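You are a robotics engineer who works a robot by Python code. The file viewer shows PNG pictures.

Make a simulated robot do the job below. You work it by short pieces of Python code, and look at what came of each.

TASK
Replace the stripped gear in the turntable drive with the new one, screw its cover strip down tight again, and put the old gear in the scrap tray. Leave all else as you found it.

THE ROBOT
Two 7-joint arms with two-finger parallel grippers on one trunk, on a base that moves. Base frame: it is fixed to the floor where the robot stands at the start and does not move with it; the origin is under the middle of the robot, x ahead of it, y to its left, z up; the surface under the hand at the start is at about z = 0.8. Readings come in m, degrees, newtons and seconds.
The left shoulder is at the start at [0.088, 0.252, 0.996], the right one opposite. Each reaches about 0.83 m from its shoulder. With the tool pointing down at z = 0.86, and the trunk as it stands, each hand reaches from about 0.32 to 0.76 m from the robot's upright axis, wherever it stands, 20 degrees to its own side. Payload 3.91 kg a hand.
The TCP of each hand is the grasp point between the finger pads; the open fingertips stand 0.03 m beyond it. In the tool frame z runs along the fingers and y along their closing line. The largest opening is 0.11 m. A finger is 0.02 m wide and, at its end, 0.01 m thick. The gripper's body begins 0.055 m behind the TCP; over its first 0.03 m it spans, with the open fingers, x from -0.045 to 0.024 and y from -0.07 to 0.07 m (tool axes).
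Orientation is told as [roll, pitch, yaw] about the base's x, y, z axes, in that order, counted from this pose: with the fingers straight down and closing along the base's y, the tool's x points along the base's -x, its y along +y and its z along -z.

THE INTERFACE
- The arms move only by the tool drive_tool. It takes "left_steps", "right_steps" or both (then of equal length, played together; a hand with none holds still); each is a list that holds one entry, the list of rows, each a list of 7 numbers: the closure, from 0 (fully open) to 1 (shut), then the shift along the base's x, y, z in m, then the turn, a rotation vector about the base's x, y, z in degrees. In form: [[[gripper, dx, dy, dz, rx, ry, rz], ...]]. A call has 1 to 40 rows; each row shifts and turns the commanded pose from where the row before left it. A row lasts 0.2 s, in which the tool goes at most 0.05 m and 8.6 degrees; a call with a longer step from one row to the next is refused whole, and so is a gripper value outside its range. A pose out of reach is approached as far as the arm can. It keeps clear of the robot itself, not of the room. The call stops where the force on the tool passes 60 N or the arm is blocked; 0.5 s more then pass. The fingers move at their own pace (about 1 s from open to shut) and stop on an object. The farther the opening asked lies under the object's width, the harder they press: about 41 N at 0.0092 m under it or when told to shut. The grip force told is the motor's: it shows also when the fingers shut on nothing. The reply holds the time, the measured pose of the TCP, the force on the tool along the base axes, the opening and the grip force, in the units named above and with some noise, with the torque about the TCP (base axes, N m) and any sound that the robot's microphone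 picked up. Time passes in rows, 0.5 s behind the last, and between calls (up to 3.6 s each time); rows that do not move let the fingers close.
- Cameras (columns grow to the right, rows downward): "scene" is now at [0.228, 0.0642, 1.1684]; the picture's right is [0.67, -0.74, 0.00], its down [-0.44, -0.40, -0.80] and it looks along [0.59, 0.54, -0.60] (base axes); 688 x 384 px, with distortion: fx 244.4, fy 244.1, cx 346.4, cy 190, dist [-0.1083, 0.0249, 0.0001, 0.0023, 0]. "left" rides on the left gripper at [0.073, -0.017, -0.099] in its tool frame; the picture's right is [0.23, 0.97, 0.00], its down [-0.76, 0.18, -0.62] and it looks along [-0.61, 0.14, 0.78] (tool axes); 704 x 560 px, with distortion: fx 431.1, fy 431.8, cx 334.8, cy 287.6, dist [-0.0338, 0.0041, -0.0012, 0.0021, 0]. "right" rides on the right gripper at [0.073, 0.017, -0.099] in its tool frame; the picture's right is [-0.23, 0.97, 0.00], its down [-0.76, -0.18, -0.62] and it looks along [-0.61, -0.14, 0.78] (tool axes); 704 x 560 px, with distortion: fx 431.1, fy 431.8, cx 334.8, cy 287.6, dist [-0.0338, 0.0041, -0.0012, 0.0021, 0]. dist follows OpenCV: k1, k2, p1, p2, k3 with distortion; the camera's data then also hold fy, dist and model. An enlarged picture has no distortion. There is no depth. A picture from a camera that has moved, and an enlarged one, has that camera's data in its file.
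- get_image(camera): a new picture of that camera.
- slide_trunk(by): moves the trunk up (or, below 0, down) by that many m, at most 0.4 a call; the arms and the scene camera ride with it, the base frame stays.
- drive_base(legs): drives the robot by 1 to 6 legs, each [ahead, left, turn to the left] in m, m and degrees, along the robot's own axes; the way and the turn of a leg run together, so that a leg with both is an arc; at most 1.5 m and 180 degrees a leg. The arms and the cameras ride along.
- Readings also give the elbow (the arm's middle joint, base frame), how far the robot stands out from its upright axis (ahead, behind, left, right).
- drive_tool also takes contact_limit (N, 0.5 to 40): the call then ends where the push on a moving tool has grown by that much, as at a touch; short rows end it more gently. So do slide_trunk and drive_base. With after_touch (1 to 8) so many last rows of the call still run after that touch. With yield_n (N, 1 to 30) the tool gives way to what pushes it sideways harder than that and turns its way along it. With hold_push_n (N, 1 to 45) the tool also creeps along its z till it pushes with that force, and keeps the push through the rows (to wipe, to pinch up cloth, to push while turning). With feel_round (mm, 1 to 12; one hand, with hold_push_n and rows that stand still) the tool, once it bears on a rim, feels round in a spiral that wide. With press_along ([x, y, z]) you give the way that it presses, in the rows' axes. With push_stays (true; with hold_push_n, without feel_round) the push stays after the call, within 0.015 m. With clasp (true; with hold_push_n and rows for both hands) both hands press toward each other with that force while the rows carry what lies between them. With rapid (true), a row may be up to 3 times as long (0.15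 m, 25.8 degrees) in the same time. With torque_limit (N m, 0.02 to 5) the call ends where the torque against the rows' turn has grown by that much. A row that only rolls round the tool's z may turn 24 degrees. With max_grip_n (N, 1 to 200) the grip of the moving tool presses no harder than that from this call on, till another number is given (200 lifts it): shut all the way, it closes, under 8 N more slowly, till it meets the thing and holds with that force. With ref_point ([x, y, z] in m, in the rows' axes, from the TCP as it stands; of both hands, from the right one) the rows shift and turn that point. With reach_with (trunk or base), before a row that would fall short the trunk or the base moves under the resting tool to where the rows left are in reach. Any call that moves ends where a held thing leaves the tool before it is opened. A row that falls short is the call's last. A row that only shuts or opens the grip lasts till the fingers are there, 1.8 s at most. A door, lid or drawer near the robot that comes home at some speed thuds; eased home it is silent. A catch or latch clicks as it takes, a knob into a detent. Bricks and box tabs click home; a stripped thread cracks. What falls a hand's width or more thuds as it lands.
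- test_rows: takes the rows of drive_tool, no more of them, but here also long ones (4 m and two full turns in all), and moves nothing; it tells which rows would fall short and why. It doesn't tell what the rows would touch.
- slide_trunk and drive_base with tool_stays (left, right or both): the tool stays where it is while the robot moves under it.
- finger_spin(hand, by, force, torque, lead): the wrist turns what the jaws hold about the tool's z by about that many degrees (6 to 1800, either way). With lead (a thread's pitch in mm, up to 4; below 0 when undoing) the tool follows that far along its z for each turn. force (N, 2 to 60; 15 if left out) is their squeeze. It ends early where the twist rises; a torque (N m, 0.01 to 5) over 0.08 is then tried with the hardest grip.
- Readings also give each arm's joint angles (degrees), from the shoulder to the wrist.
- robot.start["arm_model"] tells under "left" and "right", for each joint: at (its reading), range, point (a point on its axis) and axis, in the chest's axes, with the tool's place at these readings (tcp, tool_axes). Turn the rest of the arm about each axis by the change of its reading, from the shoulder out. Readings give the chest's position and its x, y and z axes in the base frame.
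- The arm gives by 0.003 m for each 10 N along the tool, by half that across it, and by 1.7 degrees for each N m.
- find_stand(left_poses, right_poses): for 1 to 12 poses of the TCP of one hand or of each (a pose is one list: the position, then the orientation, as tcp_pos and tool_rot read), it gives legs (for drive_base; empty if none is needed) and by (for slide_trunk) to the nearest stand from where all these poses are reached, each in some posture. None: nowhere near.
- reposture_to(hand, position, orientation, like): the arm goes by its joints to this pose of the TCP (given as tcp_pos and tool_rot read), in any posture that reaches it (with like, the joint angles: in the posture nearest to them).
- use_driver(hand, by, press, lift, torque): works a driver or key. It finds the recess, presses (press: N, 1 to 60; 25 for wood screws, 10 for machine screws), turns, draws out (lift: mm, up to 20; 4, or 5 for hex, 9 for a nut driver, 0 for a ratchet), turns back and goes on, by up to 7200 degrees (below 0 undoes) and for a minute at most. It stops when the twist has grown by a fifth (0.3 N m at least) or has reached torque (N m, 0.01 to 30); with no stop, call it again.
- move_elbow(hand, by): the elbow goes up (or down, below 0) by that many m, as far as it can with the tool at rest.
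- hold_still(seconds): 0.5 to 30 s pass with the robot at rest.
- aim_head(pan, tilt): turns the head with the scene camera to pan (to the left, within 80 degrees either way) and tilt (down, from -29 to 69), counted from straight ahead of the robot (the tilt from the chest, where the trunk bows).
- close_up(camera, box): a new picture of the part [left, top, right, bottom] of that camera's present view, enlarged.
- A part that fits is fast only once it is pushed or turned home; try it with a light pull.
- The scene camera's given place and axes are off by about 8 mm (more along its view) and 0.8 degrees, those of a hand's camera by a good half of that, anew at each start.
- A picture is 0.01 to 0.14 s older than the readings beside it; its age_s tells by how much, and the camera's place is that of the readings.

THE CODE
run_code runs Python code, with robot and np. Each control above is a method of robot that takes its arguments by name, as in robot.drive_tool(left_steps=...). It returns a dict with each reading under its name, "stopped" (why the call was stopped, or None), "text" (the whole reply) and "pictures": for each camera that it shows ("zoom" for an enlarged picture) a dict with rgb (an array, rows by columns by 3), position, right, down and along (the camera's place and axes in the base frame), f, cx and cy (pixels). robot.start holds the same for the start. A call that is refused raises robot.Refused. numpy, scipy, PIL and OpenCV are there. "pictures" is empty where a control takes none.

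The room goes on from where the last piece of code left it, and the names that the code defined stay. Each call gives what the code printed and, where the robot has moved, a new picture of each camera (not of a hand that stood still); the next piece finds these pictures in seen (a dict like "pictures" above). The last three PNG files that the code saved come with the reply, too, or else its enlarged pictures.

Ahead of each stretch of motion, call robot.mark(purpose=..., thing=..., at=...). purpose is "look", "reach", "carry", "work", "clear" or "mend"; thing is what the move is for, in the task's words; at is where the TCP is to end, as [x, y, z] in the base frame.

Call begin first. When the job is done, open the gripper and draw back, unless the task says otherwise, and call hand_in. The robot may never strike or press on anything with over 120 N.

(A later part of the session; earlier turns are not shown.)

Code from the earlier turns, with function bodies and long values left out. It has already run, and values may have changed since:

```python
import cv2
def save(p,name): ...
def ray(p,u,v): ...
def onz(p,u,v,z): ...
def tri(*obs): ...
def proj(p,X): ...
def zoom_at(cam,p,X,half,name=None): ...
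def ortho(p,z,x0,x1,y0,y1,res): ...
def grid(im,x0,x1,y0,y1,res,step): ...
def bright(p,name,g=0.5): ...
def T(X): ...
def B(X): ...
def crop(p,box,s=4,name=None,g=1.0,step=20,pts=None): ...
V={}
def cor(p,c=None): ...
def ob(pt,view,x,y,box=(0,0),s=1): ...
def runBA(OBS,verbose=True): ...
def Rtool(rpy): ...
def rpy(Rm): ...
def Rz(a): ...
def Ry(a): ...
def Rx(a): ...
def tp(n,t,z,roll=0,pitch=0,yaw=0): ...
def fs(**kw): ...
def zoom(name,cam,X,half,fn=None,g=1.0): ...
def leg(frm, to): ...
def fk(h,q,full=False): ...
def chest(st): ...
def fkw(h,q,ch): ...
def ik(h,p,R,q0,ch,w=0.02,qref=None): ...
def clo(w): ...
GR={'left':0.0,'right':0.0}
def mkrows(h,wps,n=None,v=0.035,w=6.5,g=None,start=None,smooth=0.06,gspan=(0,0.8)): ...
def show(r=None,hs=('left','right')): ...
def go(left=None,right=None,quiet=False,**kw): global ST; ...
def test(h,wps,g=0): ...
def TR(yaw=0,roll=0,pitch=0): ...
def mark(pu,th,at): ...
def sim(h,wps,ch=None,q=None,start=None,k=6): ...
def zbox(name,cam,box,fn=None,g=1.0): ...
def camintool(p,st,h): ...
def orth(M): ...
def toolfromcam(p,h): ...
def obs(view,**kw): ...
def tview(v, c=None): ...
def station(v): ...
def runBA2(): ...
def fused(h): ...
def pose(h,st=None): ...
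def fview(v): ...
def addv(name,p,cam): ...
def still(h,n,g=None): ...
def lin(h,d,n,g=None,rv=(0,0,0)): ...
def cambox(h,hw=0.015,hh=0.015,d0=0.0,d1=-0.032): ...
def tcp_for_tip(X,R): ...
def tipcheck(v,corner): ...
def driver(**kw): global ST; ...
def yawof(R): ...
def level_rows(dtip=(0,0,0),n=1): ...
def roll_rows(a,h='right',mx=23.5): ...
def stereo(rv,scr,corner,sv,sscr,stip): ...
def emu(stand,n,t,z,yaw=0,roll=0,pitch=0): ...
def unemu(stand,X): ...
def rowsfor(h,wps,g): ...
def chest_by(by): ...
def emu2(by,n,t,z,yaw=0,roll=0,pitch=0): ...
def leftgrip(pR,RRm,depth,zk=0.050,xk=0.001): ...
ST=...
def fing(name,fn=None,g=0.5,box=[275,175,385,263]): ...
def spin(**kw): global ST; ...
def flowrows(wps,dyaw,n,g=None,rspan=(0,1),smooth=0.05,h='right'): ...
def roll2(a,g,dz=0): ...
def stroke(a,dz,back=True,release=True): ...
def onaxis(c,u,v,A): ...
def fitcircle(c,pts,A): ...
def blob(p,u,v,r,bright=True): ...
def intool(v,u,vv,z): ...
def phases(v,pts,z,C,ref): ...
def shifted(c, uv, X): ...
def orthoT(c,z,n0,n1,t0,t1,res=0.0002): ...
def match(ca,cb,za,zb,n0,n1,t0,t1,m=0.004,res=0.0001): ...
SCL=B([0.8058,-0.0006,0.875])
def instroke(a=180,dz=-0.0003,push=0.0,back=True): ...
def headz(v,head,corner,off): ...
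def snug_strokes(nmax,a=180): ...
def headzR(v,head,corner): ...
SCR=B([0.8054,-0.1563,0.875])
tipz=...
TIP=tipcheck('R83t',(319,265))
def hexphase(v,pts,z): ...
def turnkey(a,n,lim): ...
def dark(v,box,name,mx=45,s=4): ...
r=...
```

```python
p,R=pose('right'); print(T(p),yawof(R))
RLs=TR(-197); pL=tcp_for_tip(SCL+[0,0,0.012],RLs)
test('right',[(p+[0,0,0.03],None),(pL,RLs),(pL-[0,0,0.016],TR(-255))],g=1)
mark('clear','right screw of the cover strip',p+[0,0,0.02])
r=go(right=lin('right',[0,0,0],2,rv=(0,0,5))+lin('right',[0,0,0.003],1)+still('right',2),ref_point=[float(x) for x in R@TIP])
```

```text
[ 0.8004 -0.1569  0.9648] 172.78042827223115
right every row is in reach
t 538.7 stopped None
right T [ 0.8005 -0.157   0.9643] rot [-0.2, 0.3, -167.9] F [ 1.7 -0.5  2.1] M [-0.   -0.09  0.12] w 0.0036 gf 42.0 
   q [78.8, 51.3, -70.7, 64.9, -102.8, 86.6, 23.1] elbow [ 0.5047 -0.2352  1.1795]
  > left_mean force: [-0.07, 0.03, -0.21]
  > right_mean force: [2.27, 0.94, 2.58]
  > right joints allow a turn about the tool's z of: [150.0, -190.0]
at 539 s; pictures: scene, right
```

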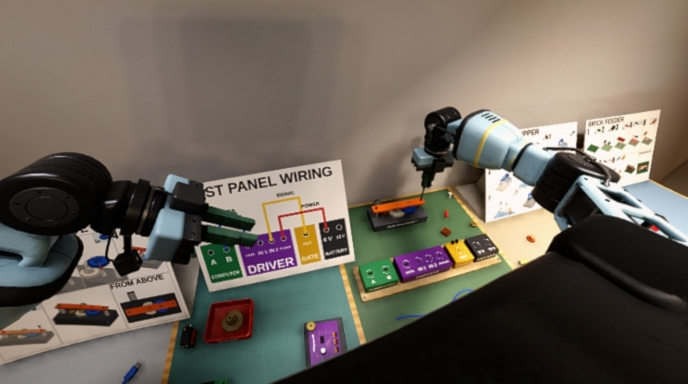

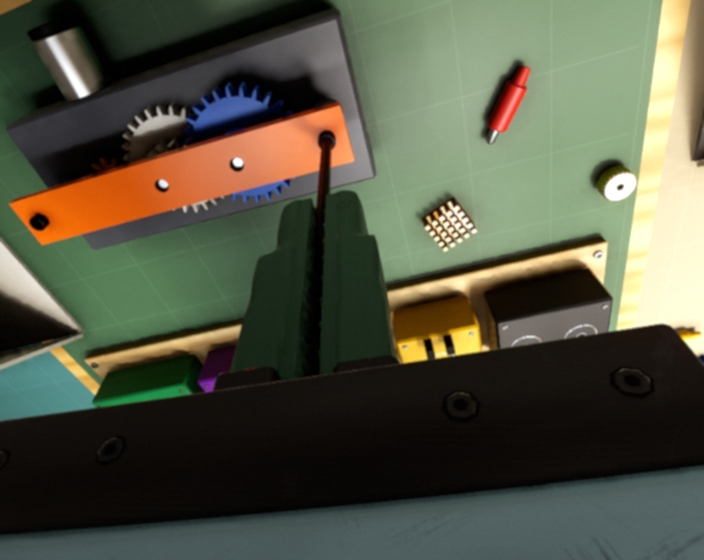

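```python
p,R=pose('right')
r=go(right=lin('right',[0,0,0.001],1,rv=(0,0,1.5))+lin('right',[0,0,0.015],3))
tipz('R90t','a.png')
print(yawof(pose('right')[1]))
```

```text
t 540.0 stopped None
right T [ 0.7999 -0.1577  0.9807] rot [0.2, -0.2, -166.9] F [ 0.1 -0.2  0.1] M [-0.03 -0.04  0.  ] w 0.0032 gf 41.1 
   q [80.3, 51.5, -70.6, 65.5, -102.7, 88.9, 22.5] elbow [ 0.5023 -0.2379  1.1825]
  > right joints allow a turn about the tool's z of: [150.0, -190.0]
178.09740024432998
at 540 s; pictures: scene, right, a.png
```

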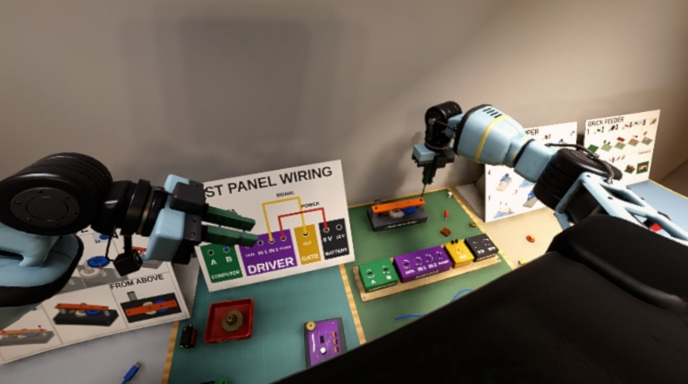

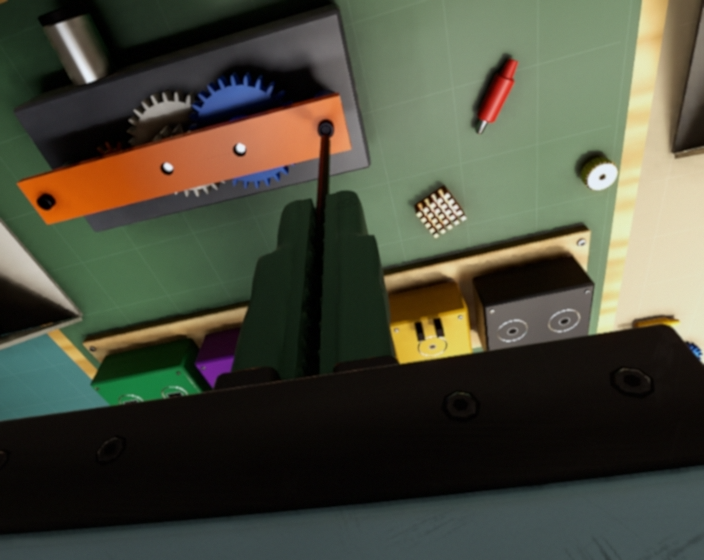

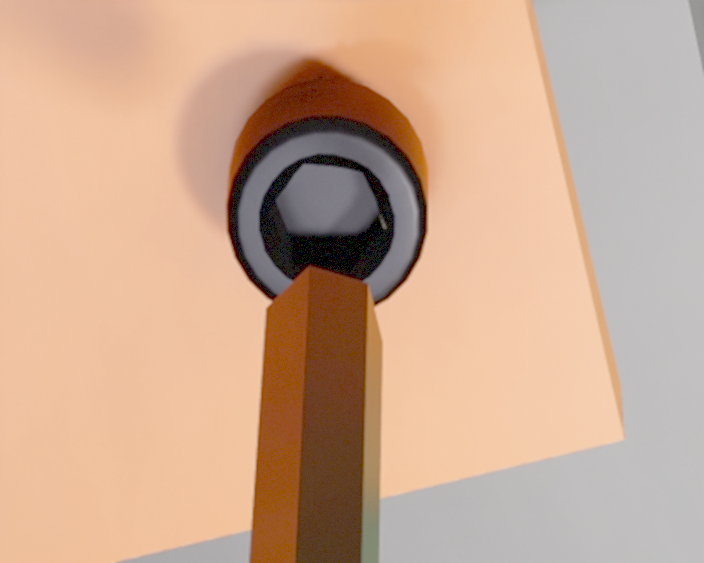

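```python
print(hexphase('R90t',[(276,202),(304,163),(360,168),(378,208)],0.875))
print(hexphase('R90t',[(292,234),(357,236)],0.872))
print(tipcheck('R90t',(310,266)))
crop('R90t',[220,100,440,320],'b.png') if False else None
```

```text
(np.float64(9.158312887043008), array([8.4486, 9.9612, 9.0654]))
(np.float64(13.252415459080993), array([13.2524]))
[ 0.0043 -0.0004  0.0947]
at 540 s; pictures: none, as the robot has not moved
```

```python
import linecache
TIP=np.array([0.0043,-0.0003,0.0947])
p,R=V['R90t']['tool']; tw=p+R@TIP
X=onz(fview('R90t'),327,222,0.8745); d=X-tw; print(T(X),T(tw),T(d)*1000)
mark('work','right screw of the cover strip (tighten)',p+d-[0,0,0.003])
a=-171.5-(yawof(R)-360); print(a)
r=go(right=lin('right',[d[0],d[1],d[2]+0.002],3,rv=(0,0,a)),ref_point=[float(x) for x in R@TIP])
tipz('R91t','a.png')
```

```text
[ 0.8035 -0.1576  0.8745] [ 0.8037 -0.1578  0.8863] [ -0.173    0.1961 -11.7614]
10.402599755670025
t 540.8 stopped None
right T [ 0.7991 -0.1579  0.9701] rot [0.2, -0.2, -156.5] F [-0.3  0.7 -0.1] M [-0.03  0.01  0.  ] w 0.0032 gf 40.7 
   q [79.6, 51.4, -71.2, 65.3, -102.6, 87.5, 12.1] elbow [ 0.4989 -0.2384  1.1831]
  > right joints allow a turn about the tool's z of: [160.0, -180.0]
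at 541 s; pictures: scene, right, a.png
```

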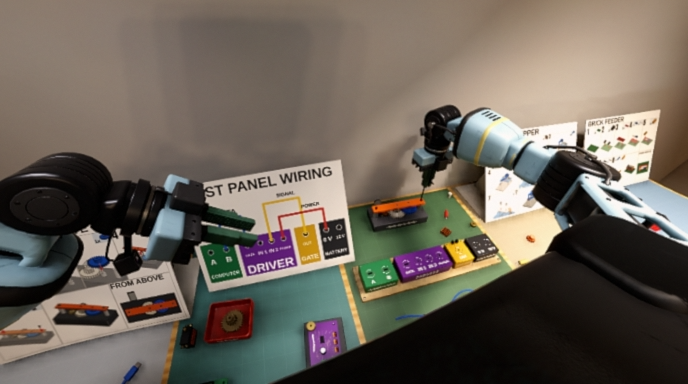

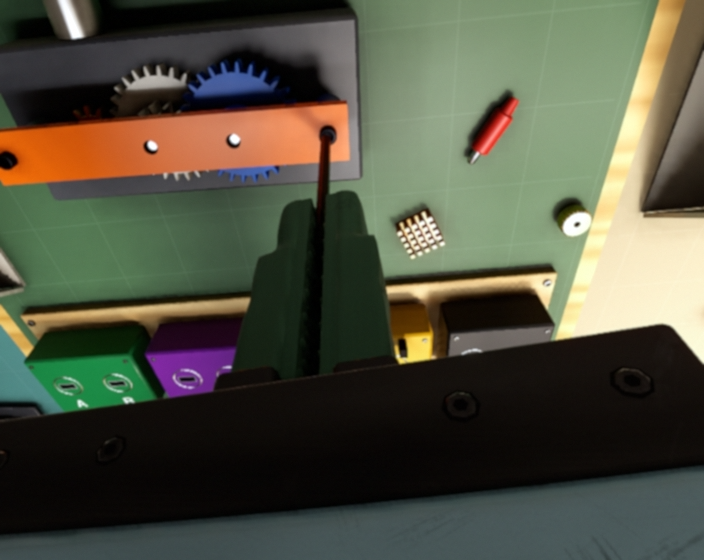

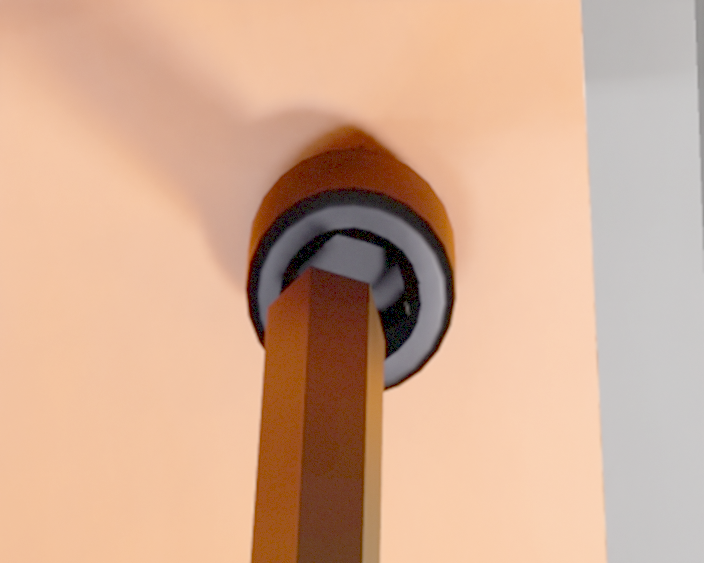

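```python
def centre_push(view,uv,zrim=0.8745,deep=0.0055):
    p,R=V[view]['tool']; tw=p+R@TIP
    X=onz(fview(view),*uv,zrim); d=X-tw; print(T(X),T(tw),T(d)*1000)
    r=go(right=lin('right',[d[0],d[1],0],1)+still('right',1)+lin('right',[0,0,d[2]-deep],4)+still('right',2),contact_limit=10)
    return r
r=centre_push('R91t',(351,297))
tipz('R92t','a.png'); print(T(pose('right')[0]))
```

```text
[ 0.8036 -0.1574  0.8745] [ 0.8032 -0.1565  0.8759] [ 0.4393 -0.9797 -1.4489]
t 542.9 stopped stopped in row 8 (right hand): the force on the tool changed by as much as was asked; the commanded pose now lies on the row's line, as far along as the tool got
right T [ 0.8014 -0.1595  0.9688] rot [0.2, -0.2, -156.5] F [ 0.2 -1.3  3. ] M [-0.06  0.05 -0.02] w 0.0032 gf 41.5 
   q [79.5, 51.0, -71.2, 64.3, -102.7, 87.3, 11.5] elbow [ 0.5051 -0.2345  1.1796]
  > left_mean force: [0.54, -0.56, -0.81]
  > right_mean force: [-0.46, -0.79, 10.17]
  > right joints allow a turn about the tool's z of: [160.0, -180.0]
  > stopped in row 8 (right hand): the force on the tool changed by as much as was asked; the commanded pose now lies on the row's line, as far along as the tool got
[ 0.8007 -0.1586  0.969 ]
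at 543 s; pictures: scene, a.png
```

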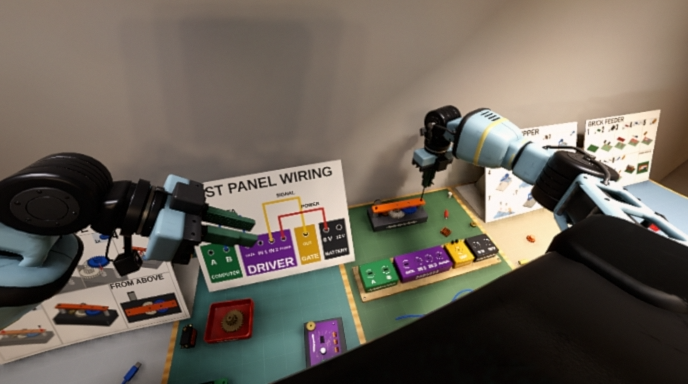

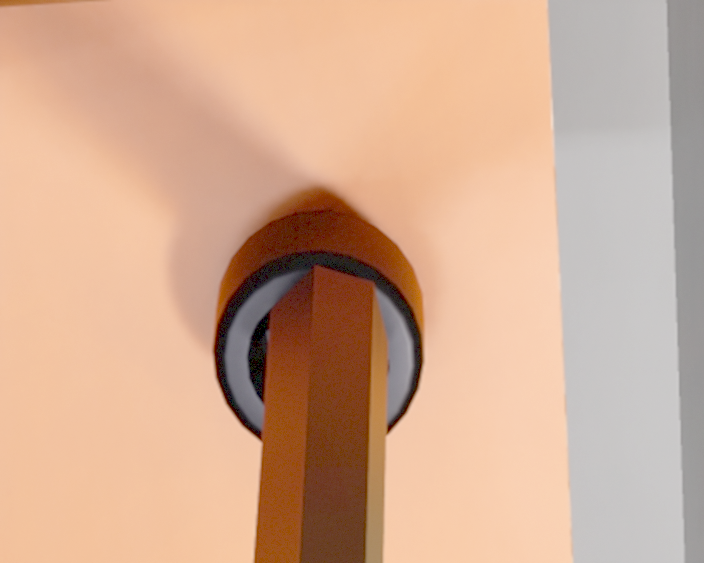

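```python
TIP=np.array([0.0043,-0.0001,0.0947])
p,R=V['R92t']['tool']; tw=p+R@TIP
d=onz(fview('R92t'),320,356,tw[2])-tw; print(T(d)*1000)
r=go(right=lin('right',[d[0],d[1],0],3)+still('right',2))
tipz('R93t','a.png'); print(T(pose('right')[0]))
```

```text
[-1.2593  0.5595  0.    ]
t 543.9 stopped None
right T [ 0.8007 -0.1579  0.9685] rot [0.2, -0.2, -156.5] F [-0.2  0.8 -0.2] M [0.01 0.01 0.02] w 0.0032 gf 41.1 
   q [79.4, 51.3, -71.2, 64.9, -102.7, 87.3, 11.8] elbow [ 0.5035 -0.2366  1.1809]
  > left_mean force: [-0.27, 0.3, -0.16]
  > right_mean force: [0.13, -0.34, -0.32]
  > right joints allow a turn about the tool's z of: [160.0, -180.0]
[ 0.8   -0.158  0.969]
at 544 s; pictures: scene, a.png
```

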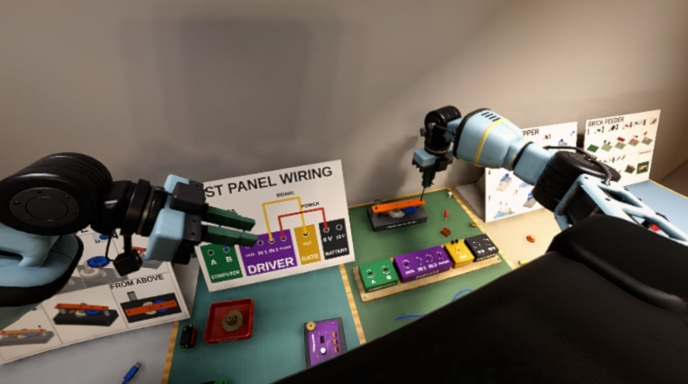

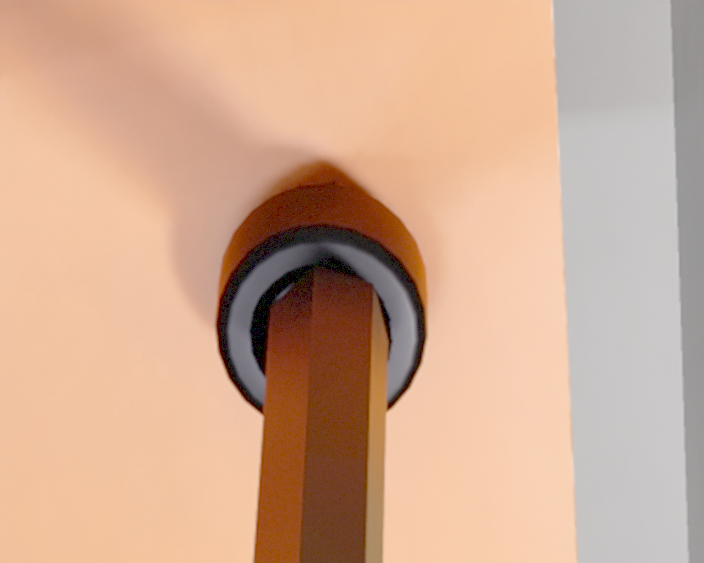

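```python
r=go(right=lin('right',[0,0,-0.0057],3)+still('right',2))
tipz('R94t','a.png'); z=pose('right')[0][2]; print(z)
if z<0.9668:
    r=turnkey(24,6,0.7)
    tipz('R95t','b.png')
```

```text
t 545.0 stopped None
right T [ 0.8004 -0.1574  0.9663] rot [0.3, -0.1, -156.6] F [-0.3 -0.   6.8] M [-0.05  0.04  0.02] w 0.0032 gf 41.4 
   q [79.1, 51.1, -71.2, 64.6, -102.8, 86.9, 11.8] elbow [ 0.5039 -0.236   1.1782]
  > left_mean force: [-0.4, 0.02, 0.24]
  > right_mean force: [-0.52, -0.35, 6.2]
  > right joints allow a turn about the tool's z of: [160.0, -180.0]
0.9662363218589075
turned -23.0 yaw 165.5 M [0.18, 0.05, 0.55] F [0.3, -2.2, 8.0] w 0.0037 z 0.9657 None []
at 548 s; pictures: scene, right, a.png, b.png
```

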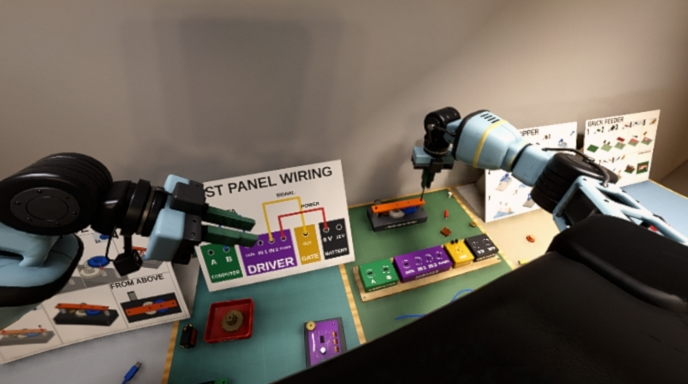

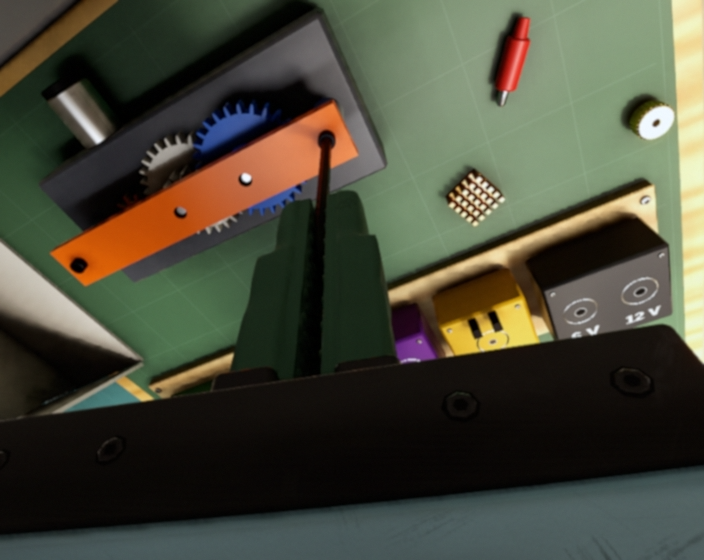

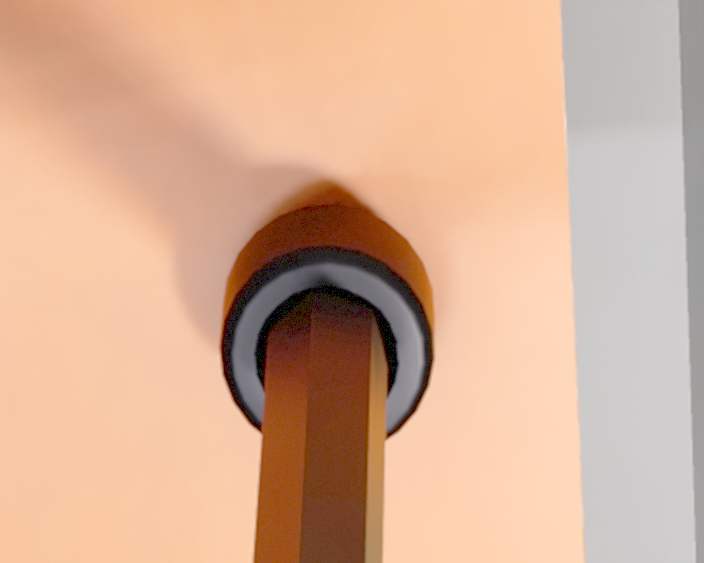

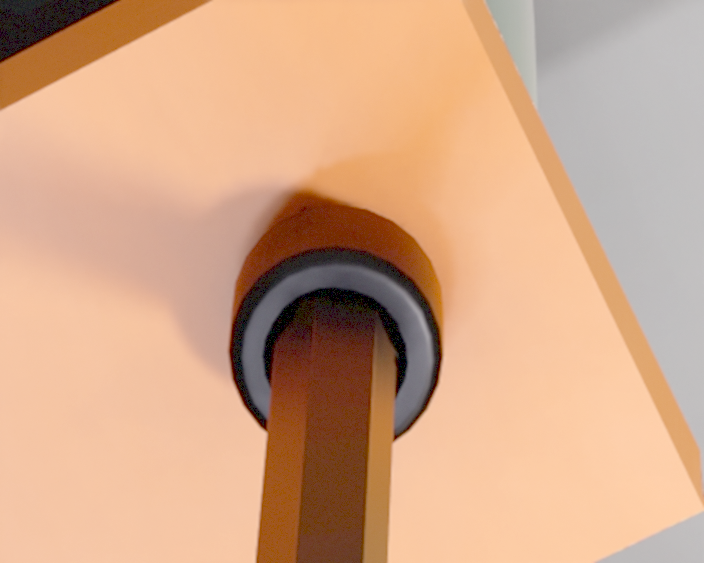

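```python
r=turnkey(13,4,0.25)
tipz('R96t','b.png')
ms=[robot.get_image(camera='right')['right_moment'][2] for _ in range(6)]; print(ms)
```

```text
turned -13.0 yaw 152.5 M [0.3, -0.02, 0.66] F [0.0, -2.5, 6.9] w 0.0047 z 0.9663 None []
Traceback (most recent call last):
  File "code124", line 3, in <module>
    ms=[robot.get_image(camera='right')['right_moment'][2] for _ in range(6)]; print(ms)
        ~~~~~~~~~~~~~~~~~~~~~~~~~~~~~~~^^^^^^^^^^^^^^^^
KeyError: 'right_moment'
at 549 s; pictures: scene, right, b.png
```

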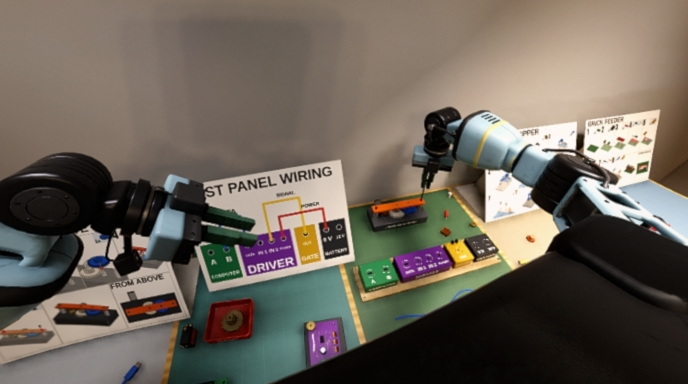

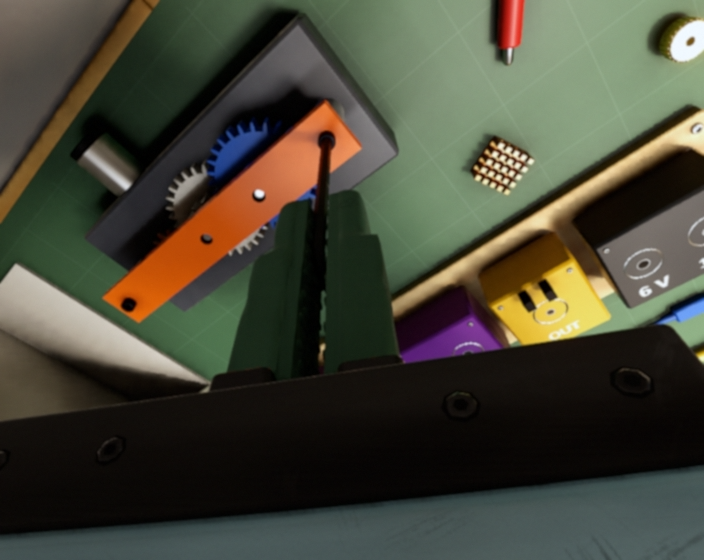

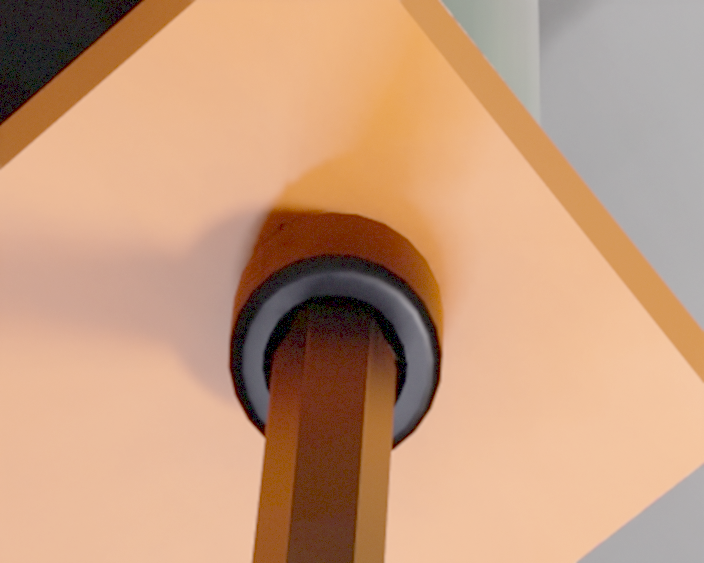

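```python
p,R=pose('right')
mark('clear','right screw of the cover strip',p+[0,0,0.016])
r=go(right=lin('right',[0,0,0],3,rv=(0,0,13))+lin('right',[0,0,0.003],1,rv=(0,0,1))+lin('right',[0,0,0.015],3),ref_point=[float(x) for x in R@TIP])
tipz('R97t','a.png'); print(yawof(pose('right')[1]))
```

```text
t 551.1 stopped None
right T [ 0.7993 -0.1562  0.9812] rot [0.3, 0.1, -179.6] F [-1.6 -1.   0.2] M [ 0.02 -0.04  0.02] w 0.0036 gf 40.9 
   q [79.5, 51.5, -69.4, 65.9, -103.4, 89.2, 35.4] elbow [ 0.5009 -0.236   1.1821]
  > right joints allow a turn about the tool's z of: [140.0, -200.0]
165.35270102007811
at 551 s; pictures: scene, right, a.png
```

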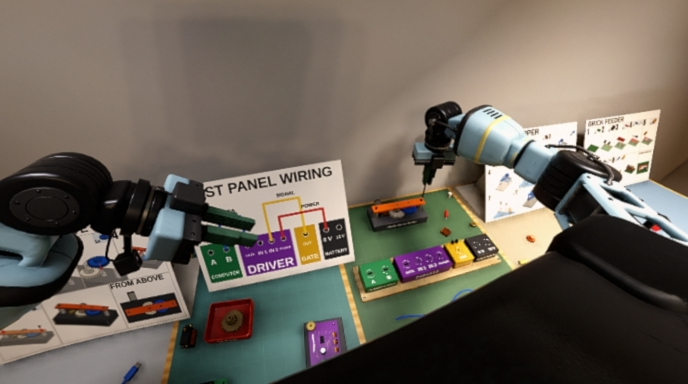

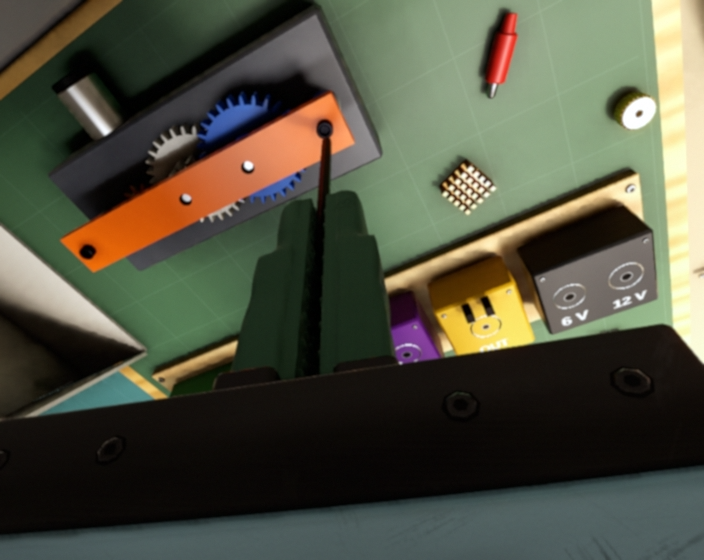

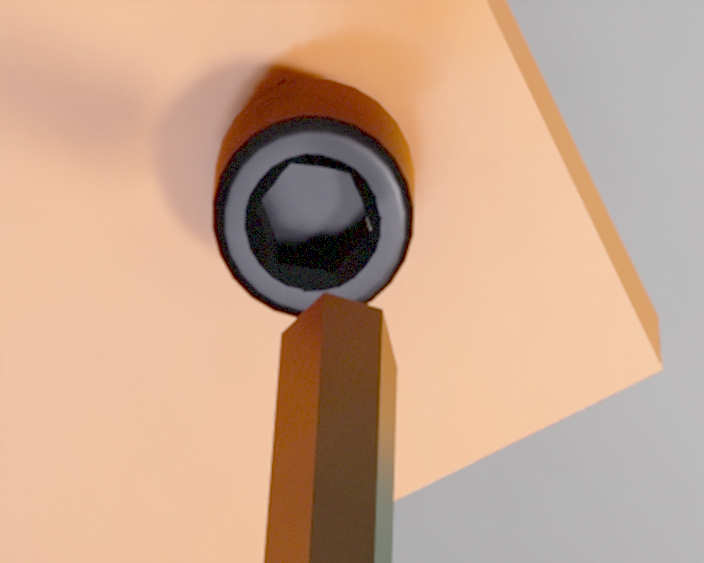

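```python
print(hexphase('R97t',[(261,200),(291,163),(348,171),(366,212)],0.875))
print(tipcheck('R97t',(325,294)))
TIP=tipcheck('R97t',(325,294))
RLs=TR(-197); pL=tcp_for_tip(SCL+B([-0.001,-0.001,0.011]),RLs)
mark('reach','left screw of the cover strip',pL)
p,R=pose('right')
r=go(right=mkrows('right',[((p+pL)/2+[0,0,0.006],None),(pL,RLs)],n=8,smooth=0.15))
tipz('R98t','a.png'); zoom('S98t','scene',SCL+[0,0,0.005],20,'b.png',0.5)
```

```text
(np.float64(-5.871484709394131), array([52.3002, 54.3511, 55.7306]))
[ 0.0031 -0.0001  0.0947]
t 553.1 stopped None
right T [ 0.8031 -0.001   0.9807] rot [-0.1, 0.1, 178.1] F [1.1 0.5 0.4] M [ 0.02 -0.01  0.01] w 0.0036 gf 41.1 
   q [80.8, 37.4, -70.7, 69.6, -106.5, 91.6, 54.8] elbow [ 0.5416 -0.1691  1.1696]
  > right joints allow a turn about the tool's z of: [120.0, -220.0]
at 553 s; pictures: scene, right, a.png, b.png
```

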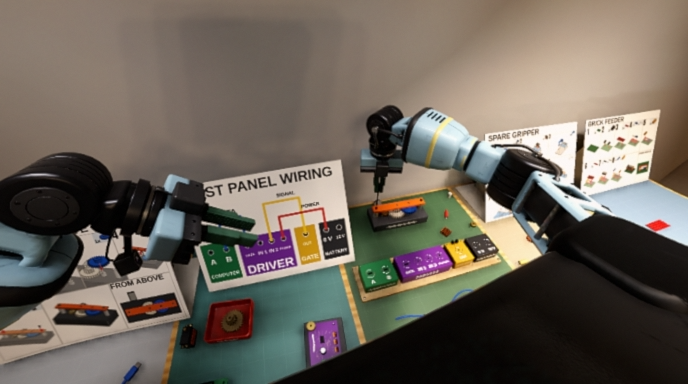

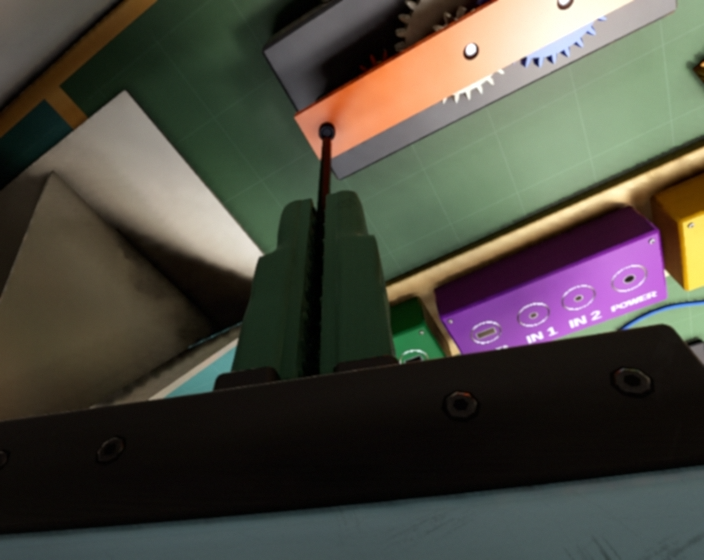

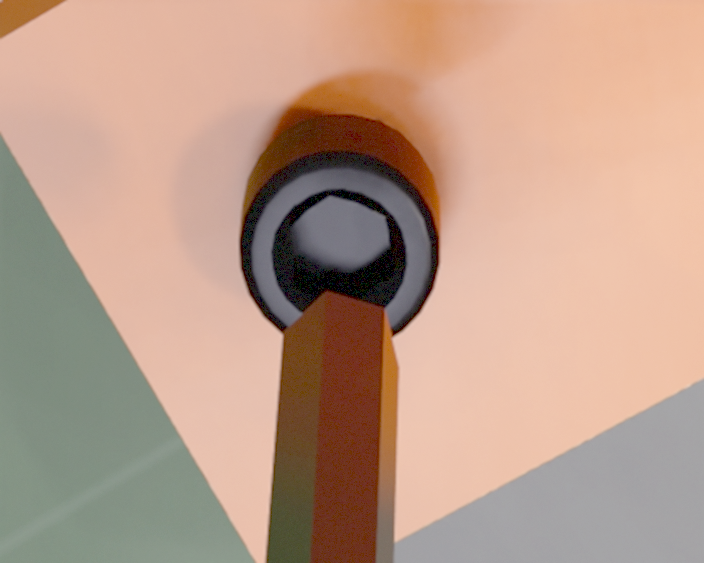

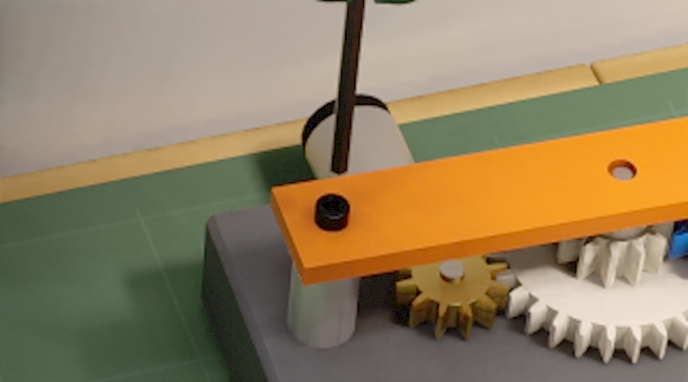

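```python
print(hexphase('R98t',[(291,226),(332,196),(385,215),(391,258)],0.875))
d=stereo('R98t',(340,256),(328,292),'S98t',(332,207),(340,171))
TIP=tipcheck('R98t',(328,292))
p,R=V['R98t']['tool']; tw=p+R@TIP
X=onz(fview('R98t'),340,256,0.8745); d2=X-tw; print(T(X),T(d2)*1000)
mark('work','left screw of the cover strip (tighten)',p+d2-[0,0,0.003])
dd=(d+d2)/2
r=go(right=lin('right',[dd[0],dd[1],d2[2]+0.0012],3)+still('right',1))
tipz('R99t','a.png'); print(T(pose('right')[0]))
```

```text
(np.float64(-21.963666222568733), array([35.8723, 40.5103, 37.7355]))
tip in tool [0.0032 0.0001 0.0947] screw [ 0.8064 -0.0004  0.8741] [0.0007, 0.0007] [0.0004, 0.0004] diff [ -0.175    0.826  -11.6563] cam only [ -0.3024   0.5342 -11.6563]
[ 0.8062 -0.0011  0.8745] [ -0.1058   0.4033 -10.9947]
t 553.9 stopped None
right T [ 0.8017 -0.0011  0.9699] rot [-0.1, 0.0, 178.1] F [0.4 0.5 0.7] M [-0.01 -0.02  0.01] w 0.0036 gf 40.8 
   q [80.0, 37.3, -70.9, 69.3, -106.8, 90.7, 54.6] elbow [ 0.5409 -0.1659  1.1633]
  > right joints allow a turn about the tool's z of: [120.0, -220.0]
[ 0.802  -0.0009  0.9705]
at 554 s; pictures: scene, right, a.png
```

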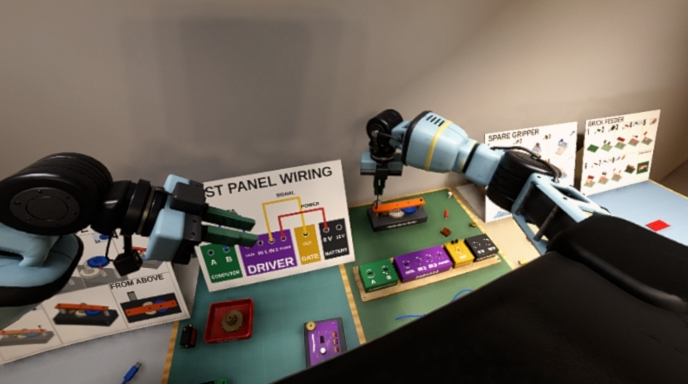

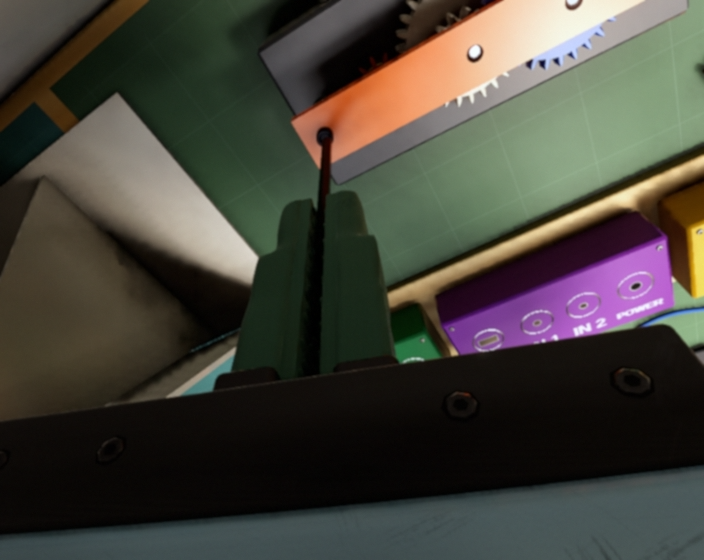

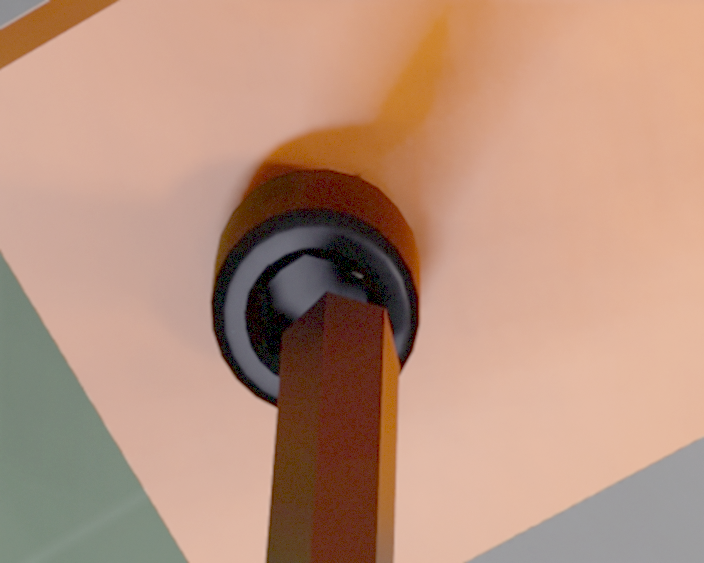

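```python
tipz('R100t','a.png'); print(T(pose('right')[0]))
```

```text
[ 0.802  -0.0009  0.9705]
at 554 s; pictures: a.png
```

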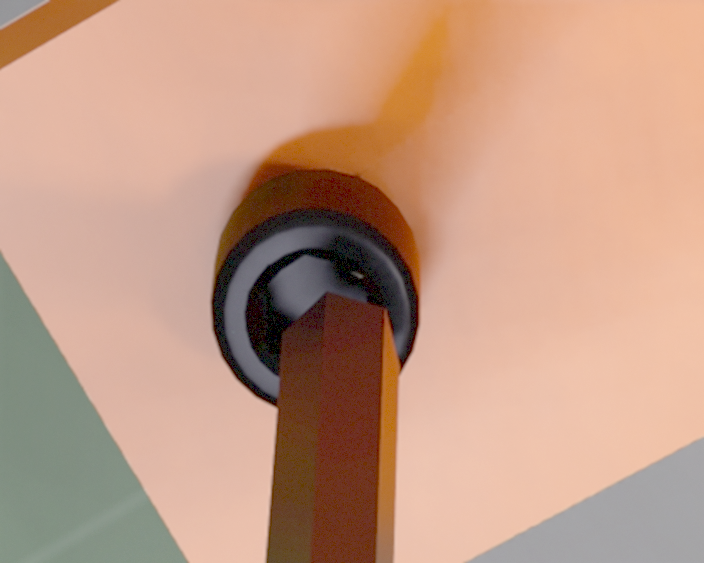

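```python
p,R=V['R100t']['tool']; tw=p+R@TIP
X=onz(fview('R100t'),315,317,0.8742); d=X-tw; print(T(X),T(d)*1000)
r=go(right=lin('right',[d[0]*0.8,d[1]*0.8,-0.001],2,rv=(0,0,-4))+still('right',2),ref_point=[float(x) for x in R@TIP])
tipz('R101t','a.png'); print(T(pose('right')[0]))
```

```text
[ 0.8063 -0.0011  0.8742] [ 1.1177  0.6014 -1.6326]
t 554.8 stopped None
right T [0.8035 0.0001 0.9708] rot [-0.2, 0.0, 174.0] F [-0.6  0.3 -0.3] M [ 0.01 -0.03  0.  ] w 0.0036 gf 40.7 
   q [79.8, 36.9, -70.6, 68.8, -107.1, 90.6, 58.5] elbow [ 0.5413 -0.1632  1.1639]
  > left_mean force: [-0.16, -0.06, -0.24]
  > right_mean force: [0.45, 0.13, -0.1]
  > right joints allow a turn about the tool's z of: [130.0, -230.0]
[0.8036 0.0006 0.9698]
at 555 s; pictures: scene, right, a.png
```

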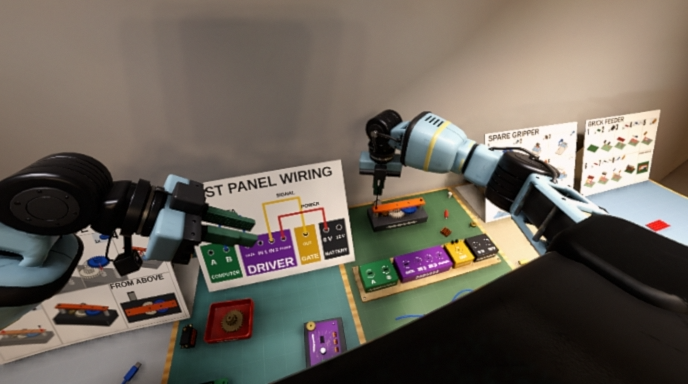

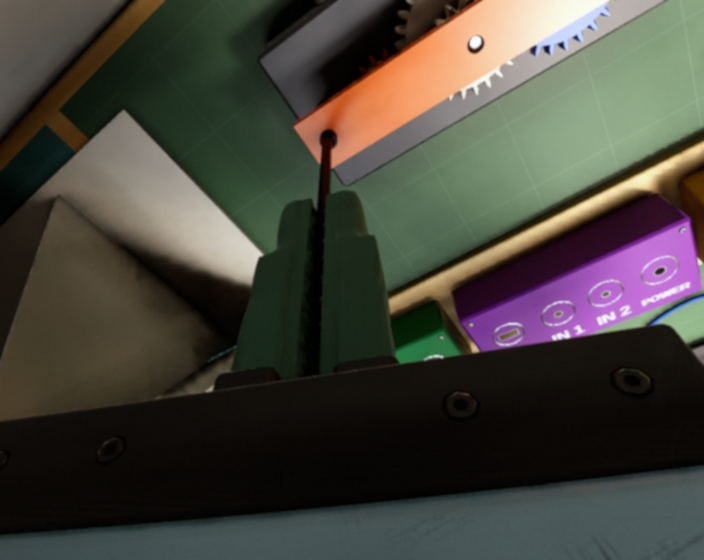

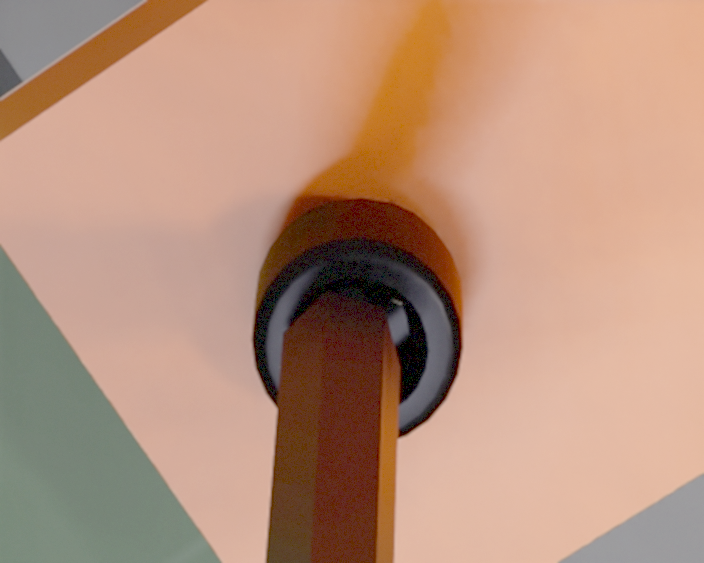

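```python
p,R=V['R101t']['tool']; tw=p+R@TIP
X=onz(fview('R101t'),357,346,0.8744); d=X-tw; print(T(d)*1000)
r=go(right=lin('right',[d[0]*0.7,d[1]*0.7,-0.0003],1)+lin('right',[0,0,-0.0057],5)+still('right',2))
tipz('R102t','a.png'); print(T(pose('right')[0]))
```

```text
[-0.4161 -0.3974 -0.7033]
t 556.5 stopped None
right T [0.8025 0.0004 0.9655] rot [-0.1, 0.0, 174.0] F [-1.  -0.8  4.9] M [-0.07 -0.    0.03] w 0.0036 gf 41.1 
   q [79.5, 36.8, -70.7, 68.6, -107.3, 90.2, 58.5] elbow [ 0.5391 -0.1643  1.1637]
  > left_mean force: [0.58, 0.44, -0.1]
  > right_mean force: [-0.04, -0.94, 4.2]
  > right joints allow a turn about the tool's z of: [130.0, -230.0]
[0.8029 0.0002 0.9658]
at 557 s; pictures: scene, right, a.png
```

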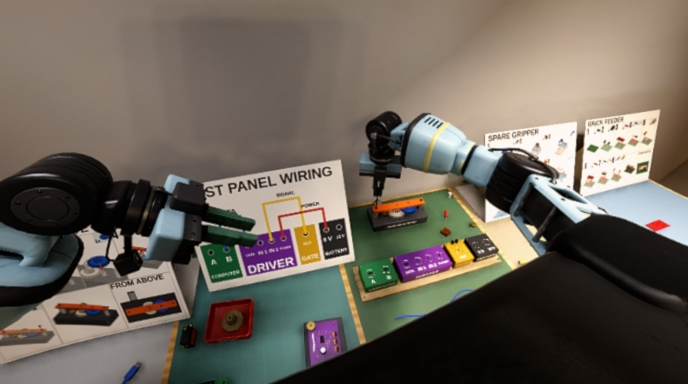

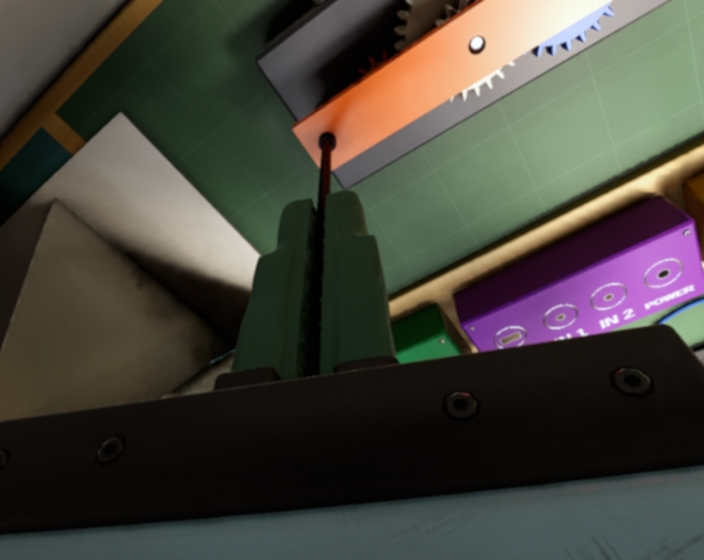

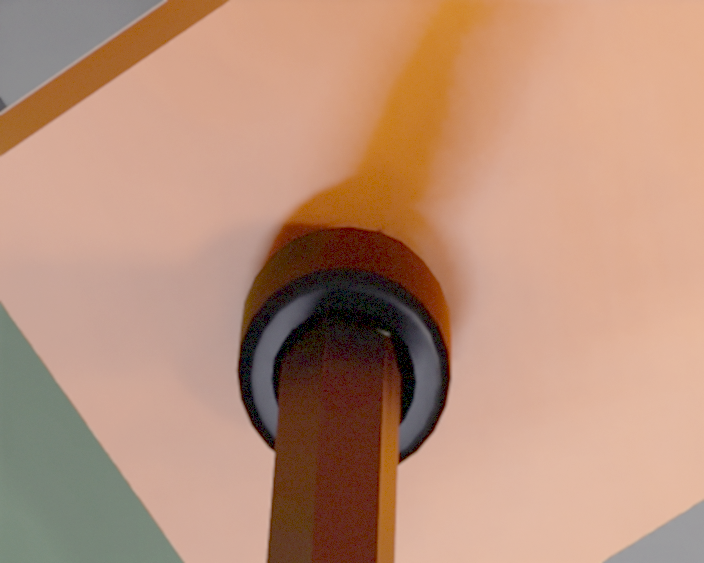

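```python
p,R=pose('right'); y0=yawof(R)
r=go(right=lin('right',[0,0,-0.001],2,rv=(0,0,-8))+lin('right',[0,0,0],9,rv=(0,0,-45))+still('right',2),ref_point=[float(x) for x in R@TIP],torque_limit=0.62)
print(yawof(pose('right')[1])-y0)
tipz('R103t','a.png')
```

```text
t 561.6 stopped None
right T [0.8047 0.0034 0.9647] rot [-0.5, 0.2, 121.9] F [0.9 1.1 5.3] M [ 0.11 -0.22  0.46] w 0.0039 gf 41.2 
   q [77.4, 35.8, -66.7, 68.5, -110.5, 91.8, 110.1] elbow [ 0.5419 -0.1623  1.153 ]
  > left_mean force: [0.07, 0.26, 0.04]
  > right_mean force: [1.32, 1.6, 5.18]
  > right joints allow a turn about the tool's z of: [60.0, -280.0]
-52.09650214046155
at 562 s; pictures: scene, right, a.png
```

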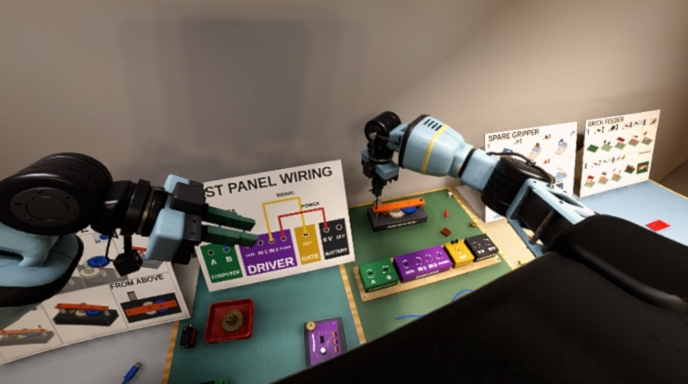

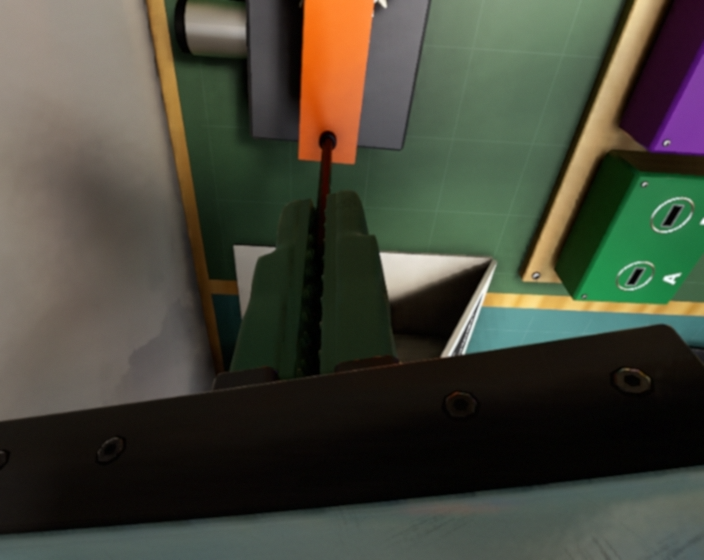

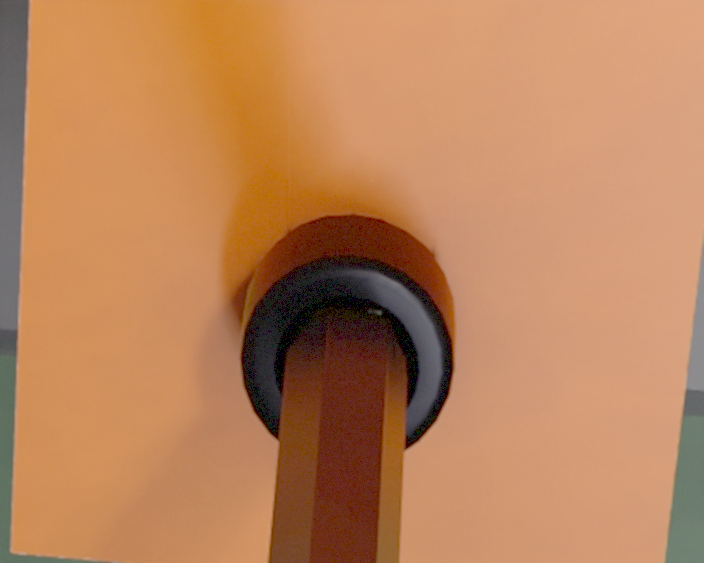

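```python
r=turnkey(19,5,0.25)
tipz('R104t','a.png')
```

```text
turned -18.6 yaw 88.3 M [0.07, -0.18, 0.54] F [-0.5, -1.2, 4.7] w 0.0039 z 0.9659 None []
at 564 s; pictures: scene, right, a.png
```

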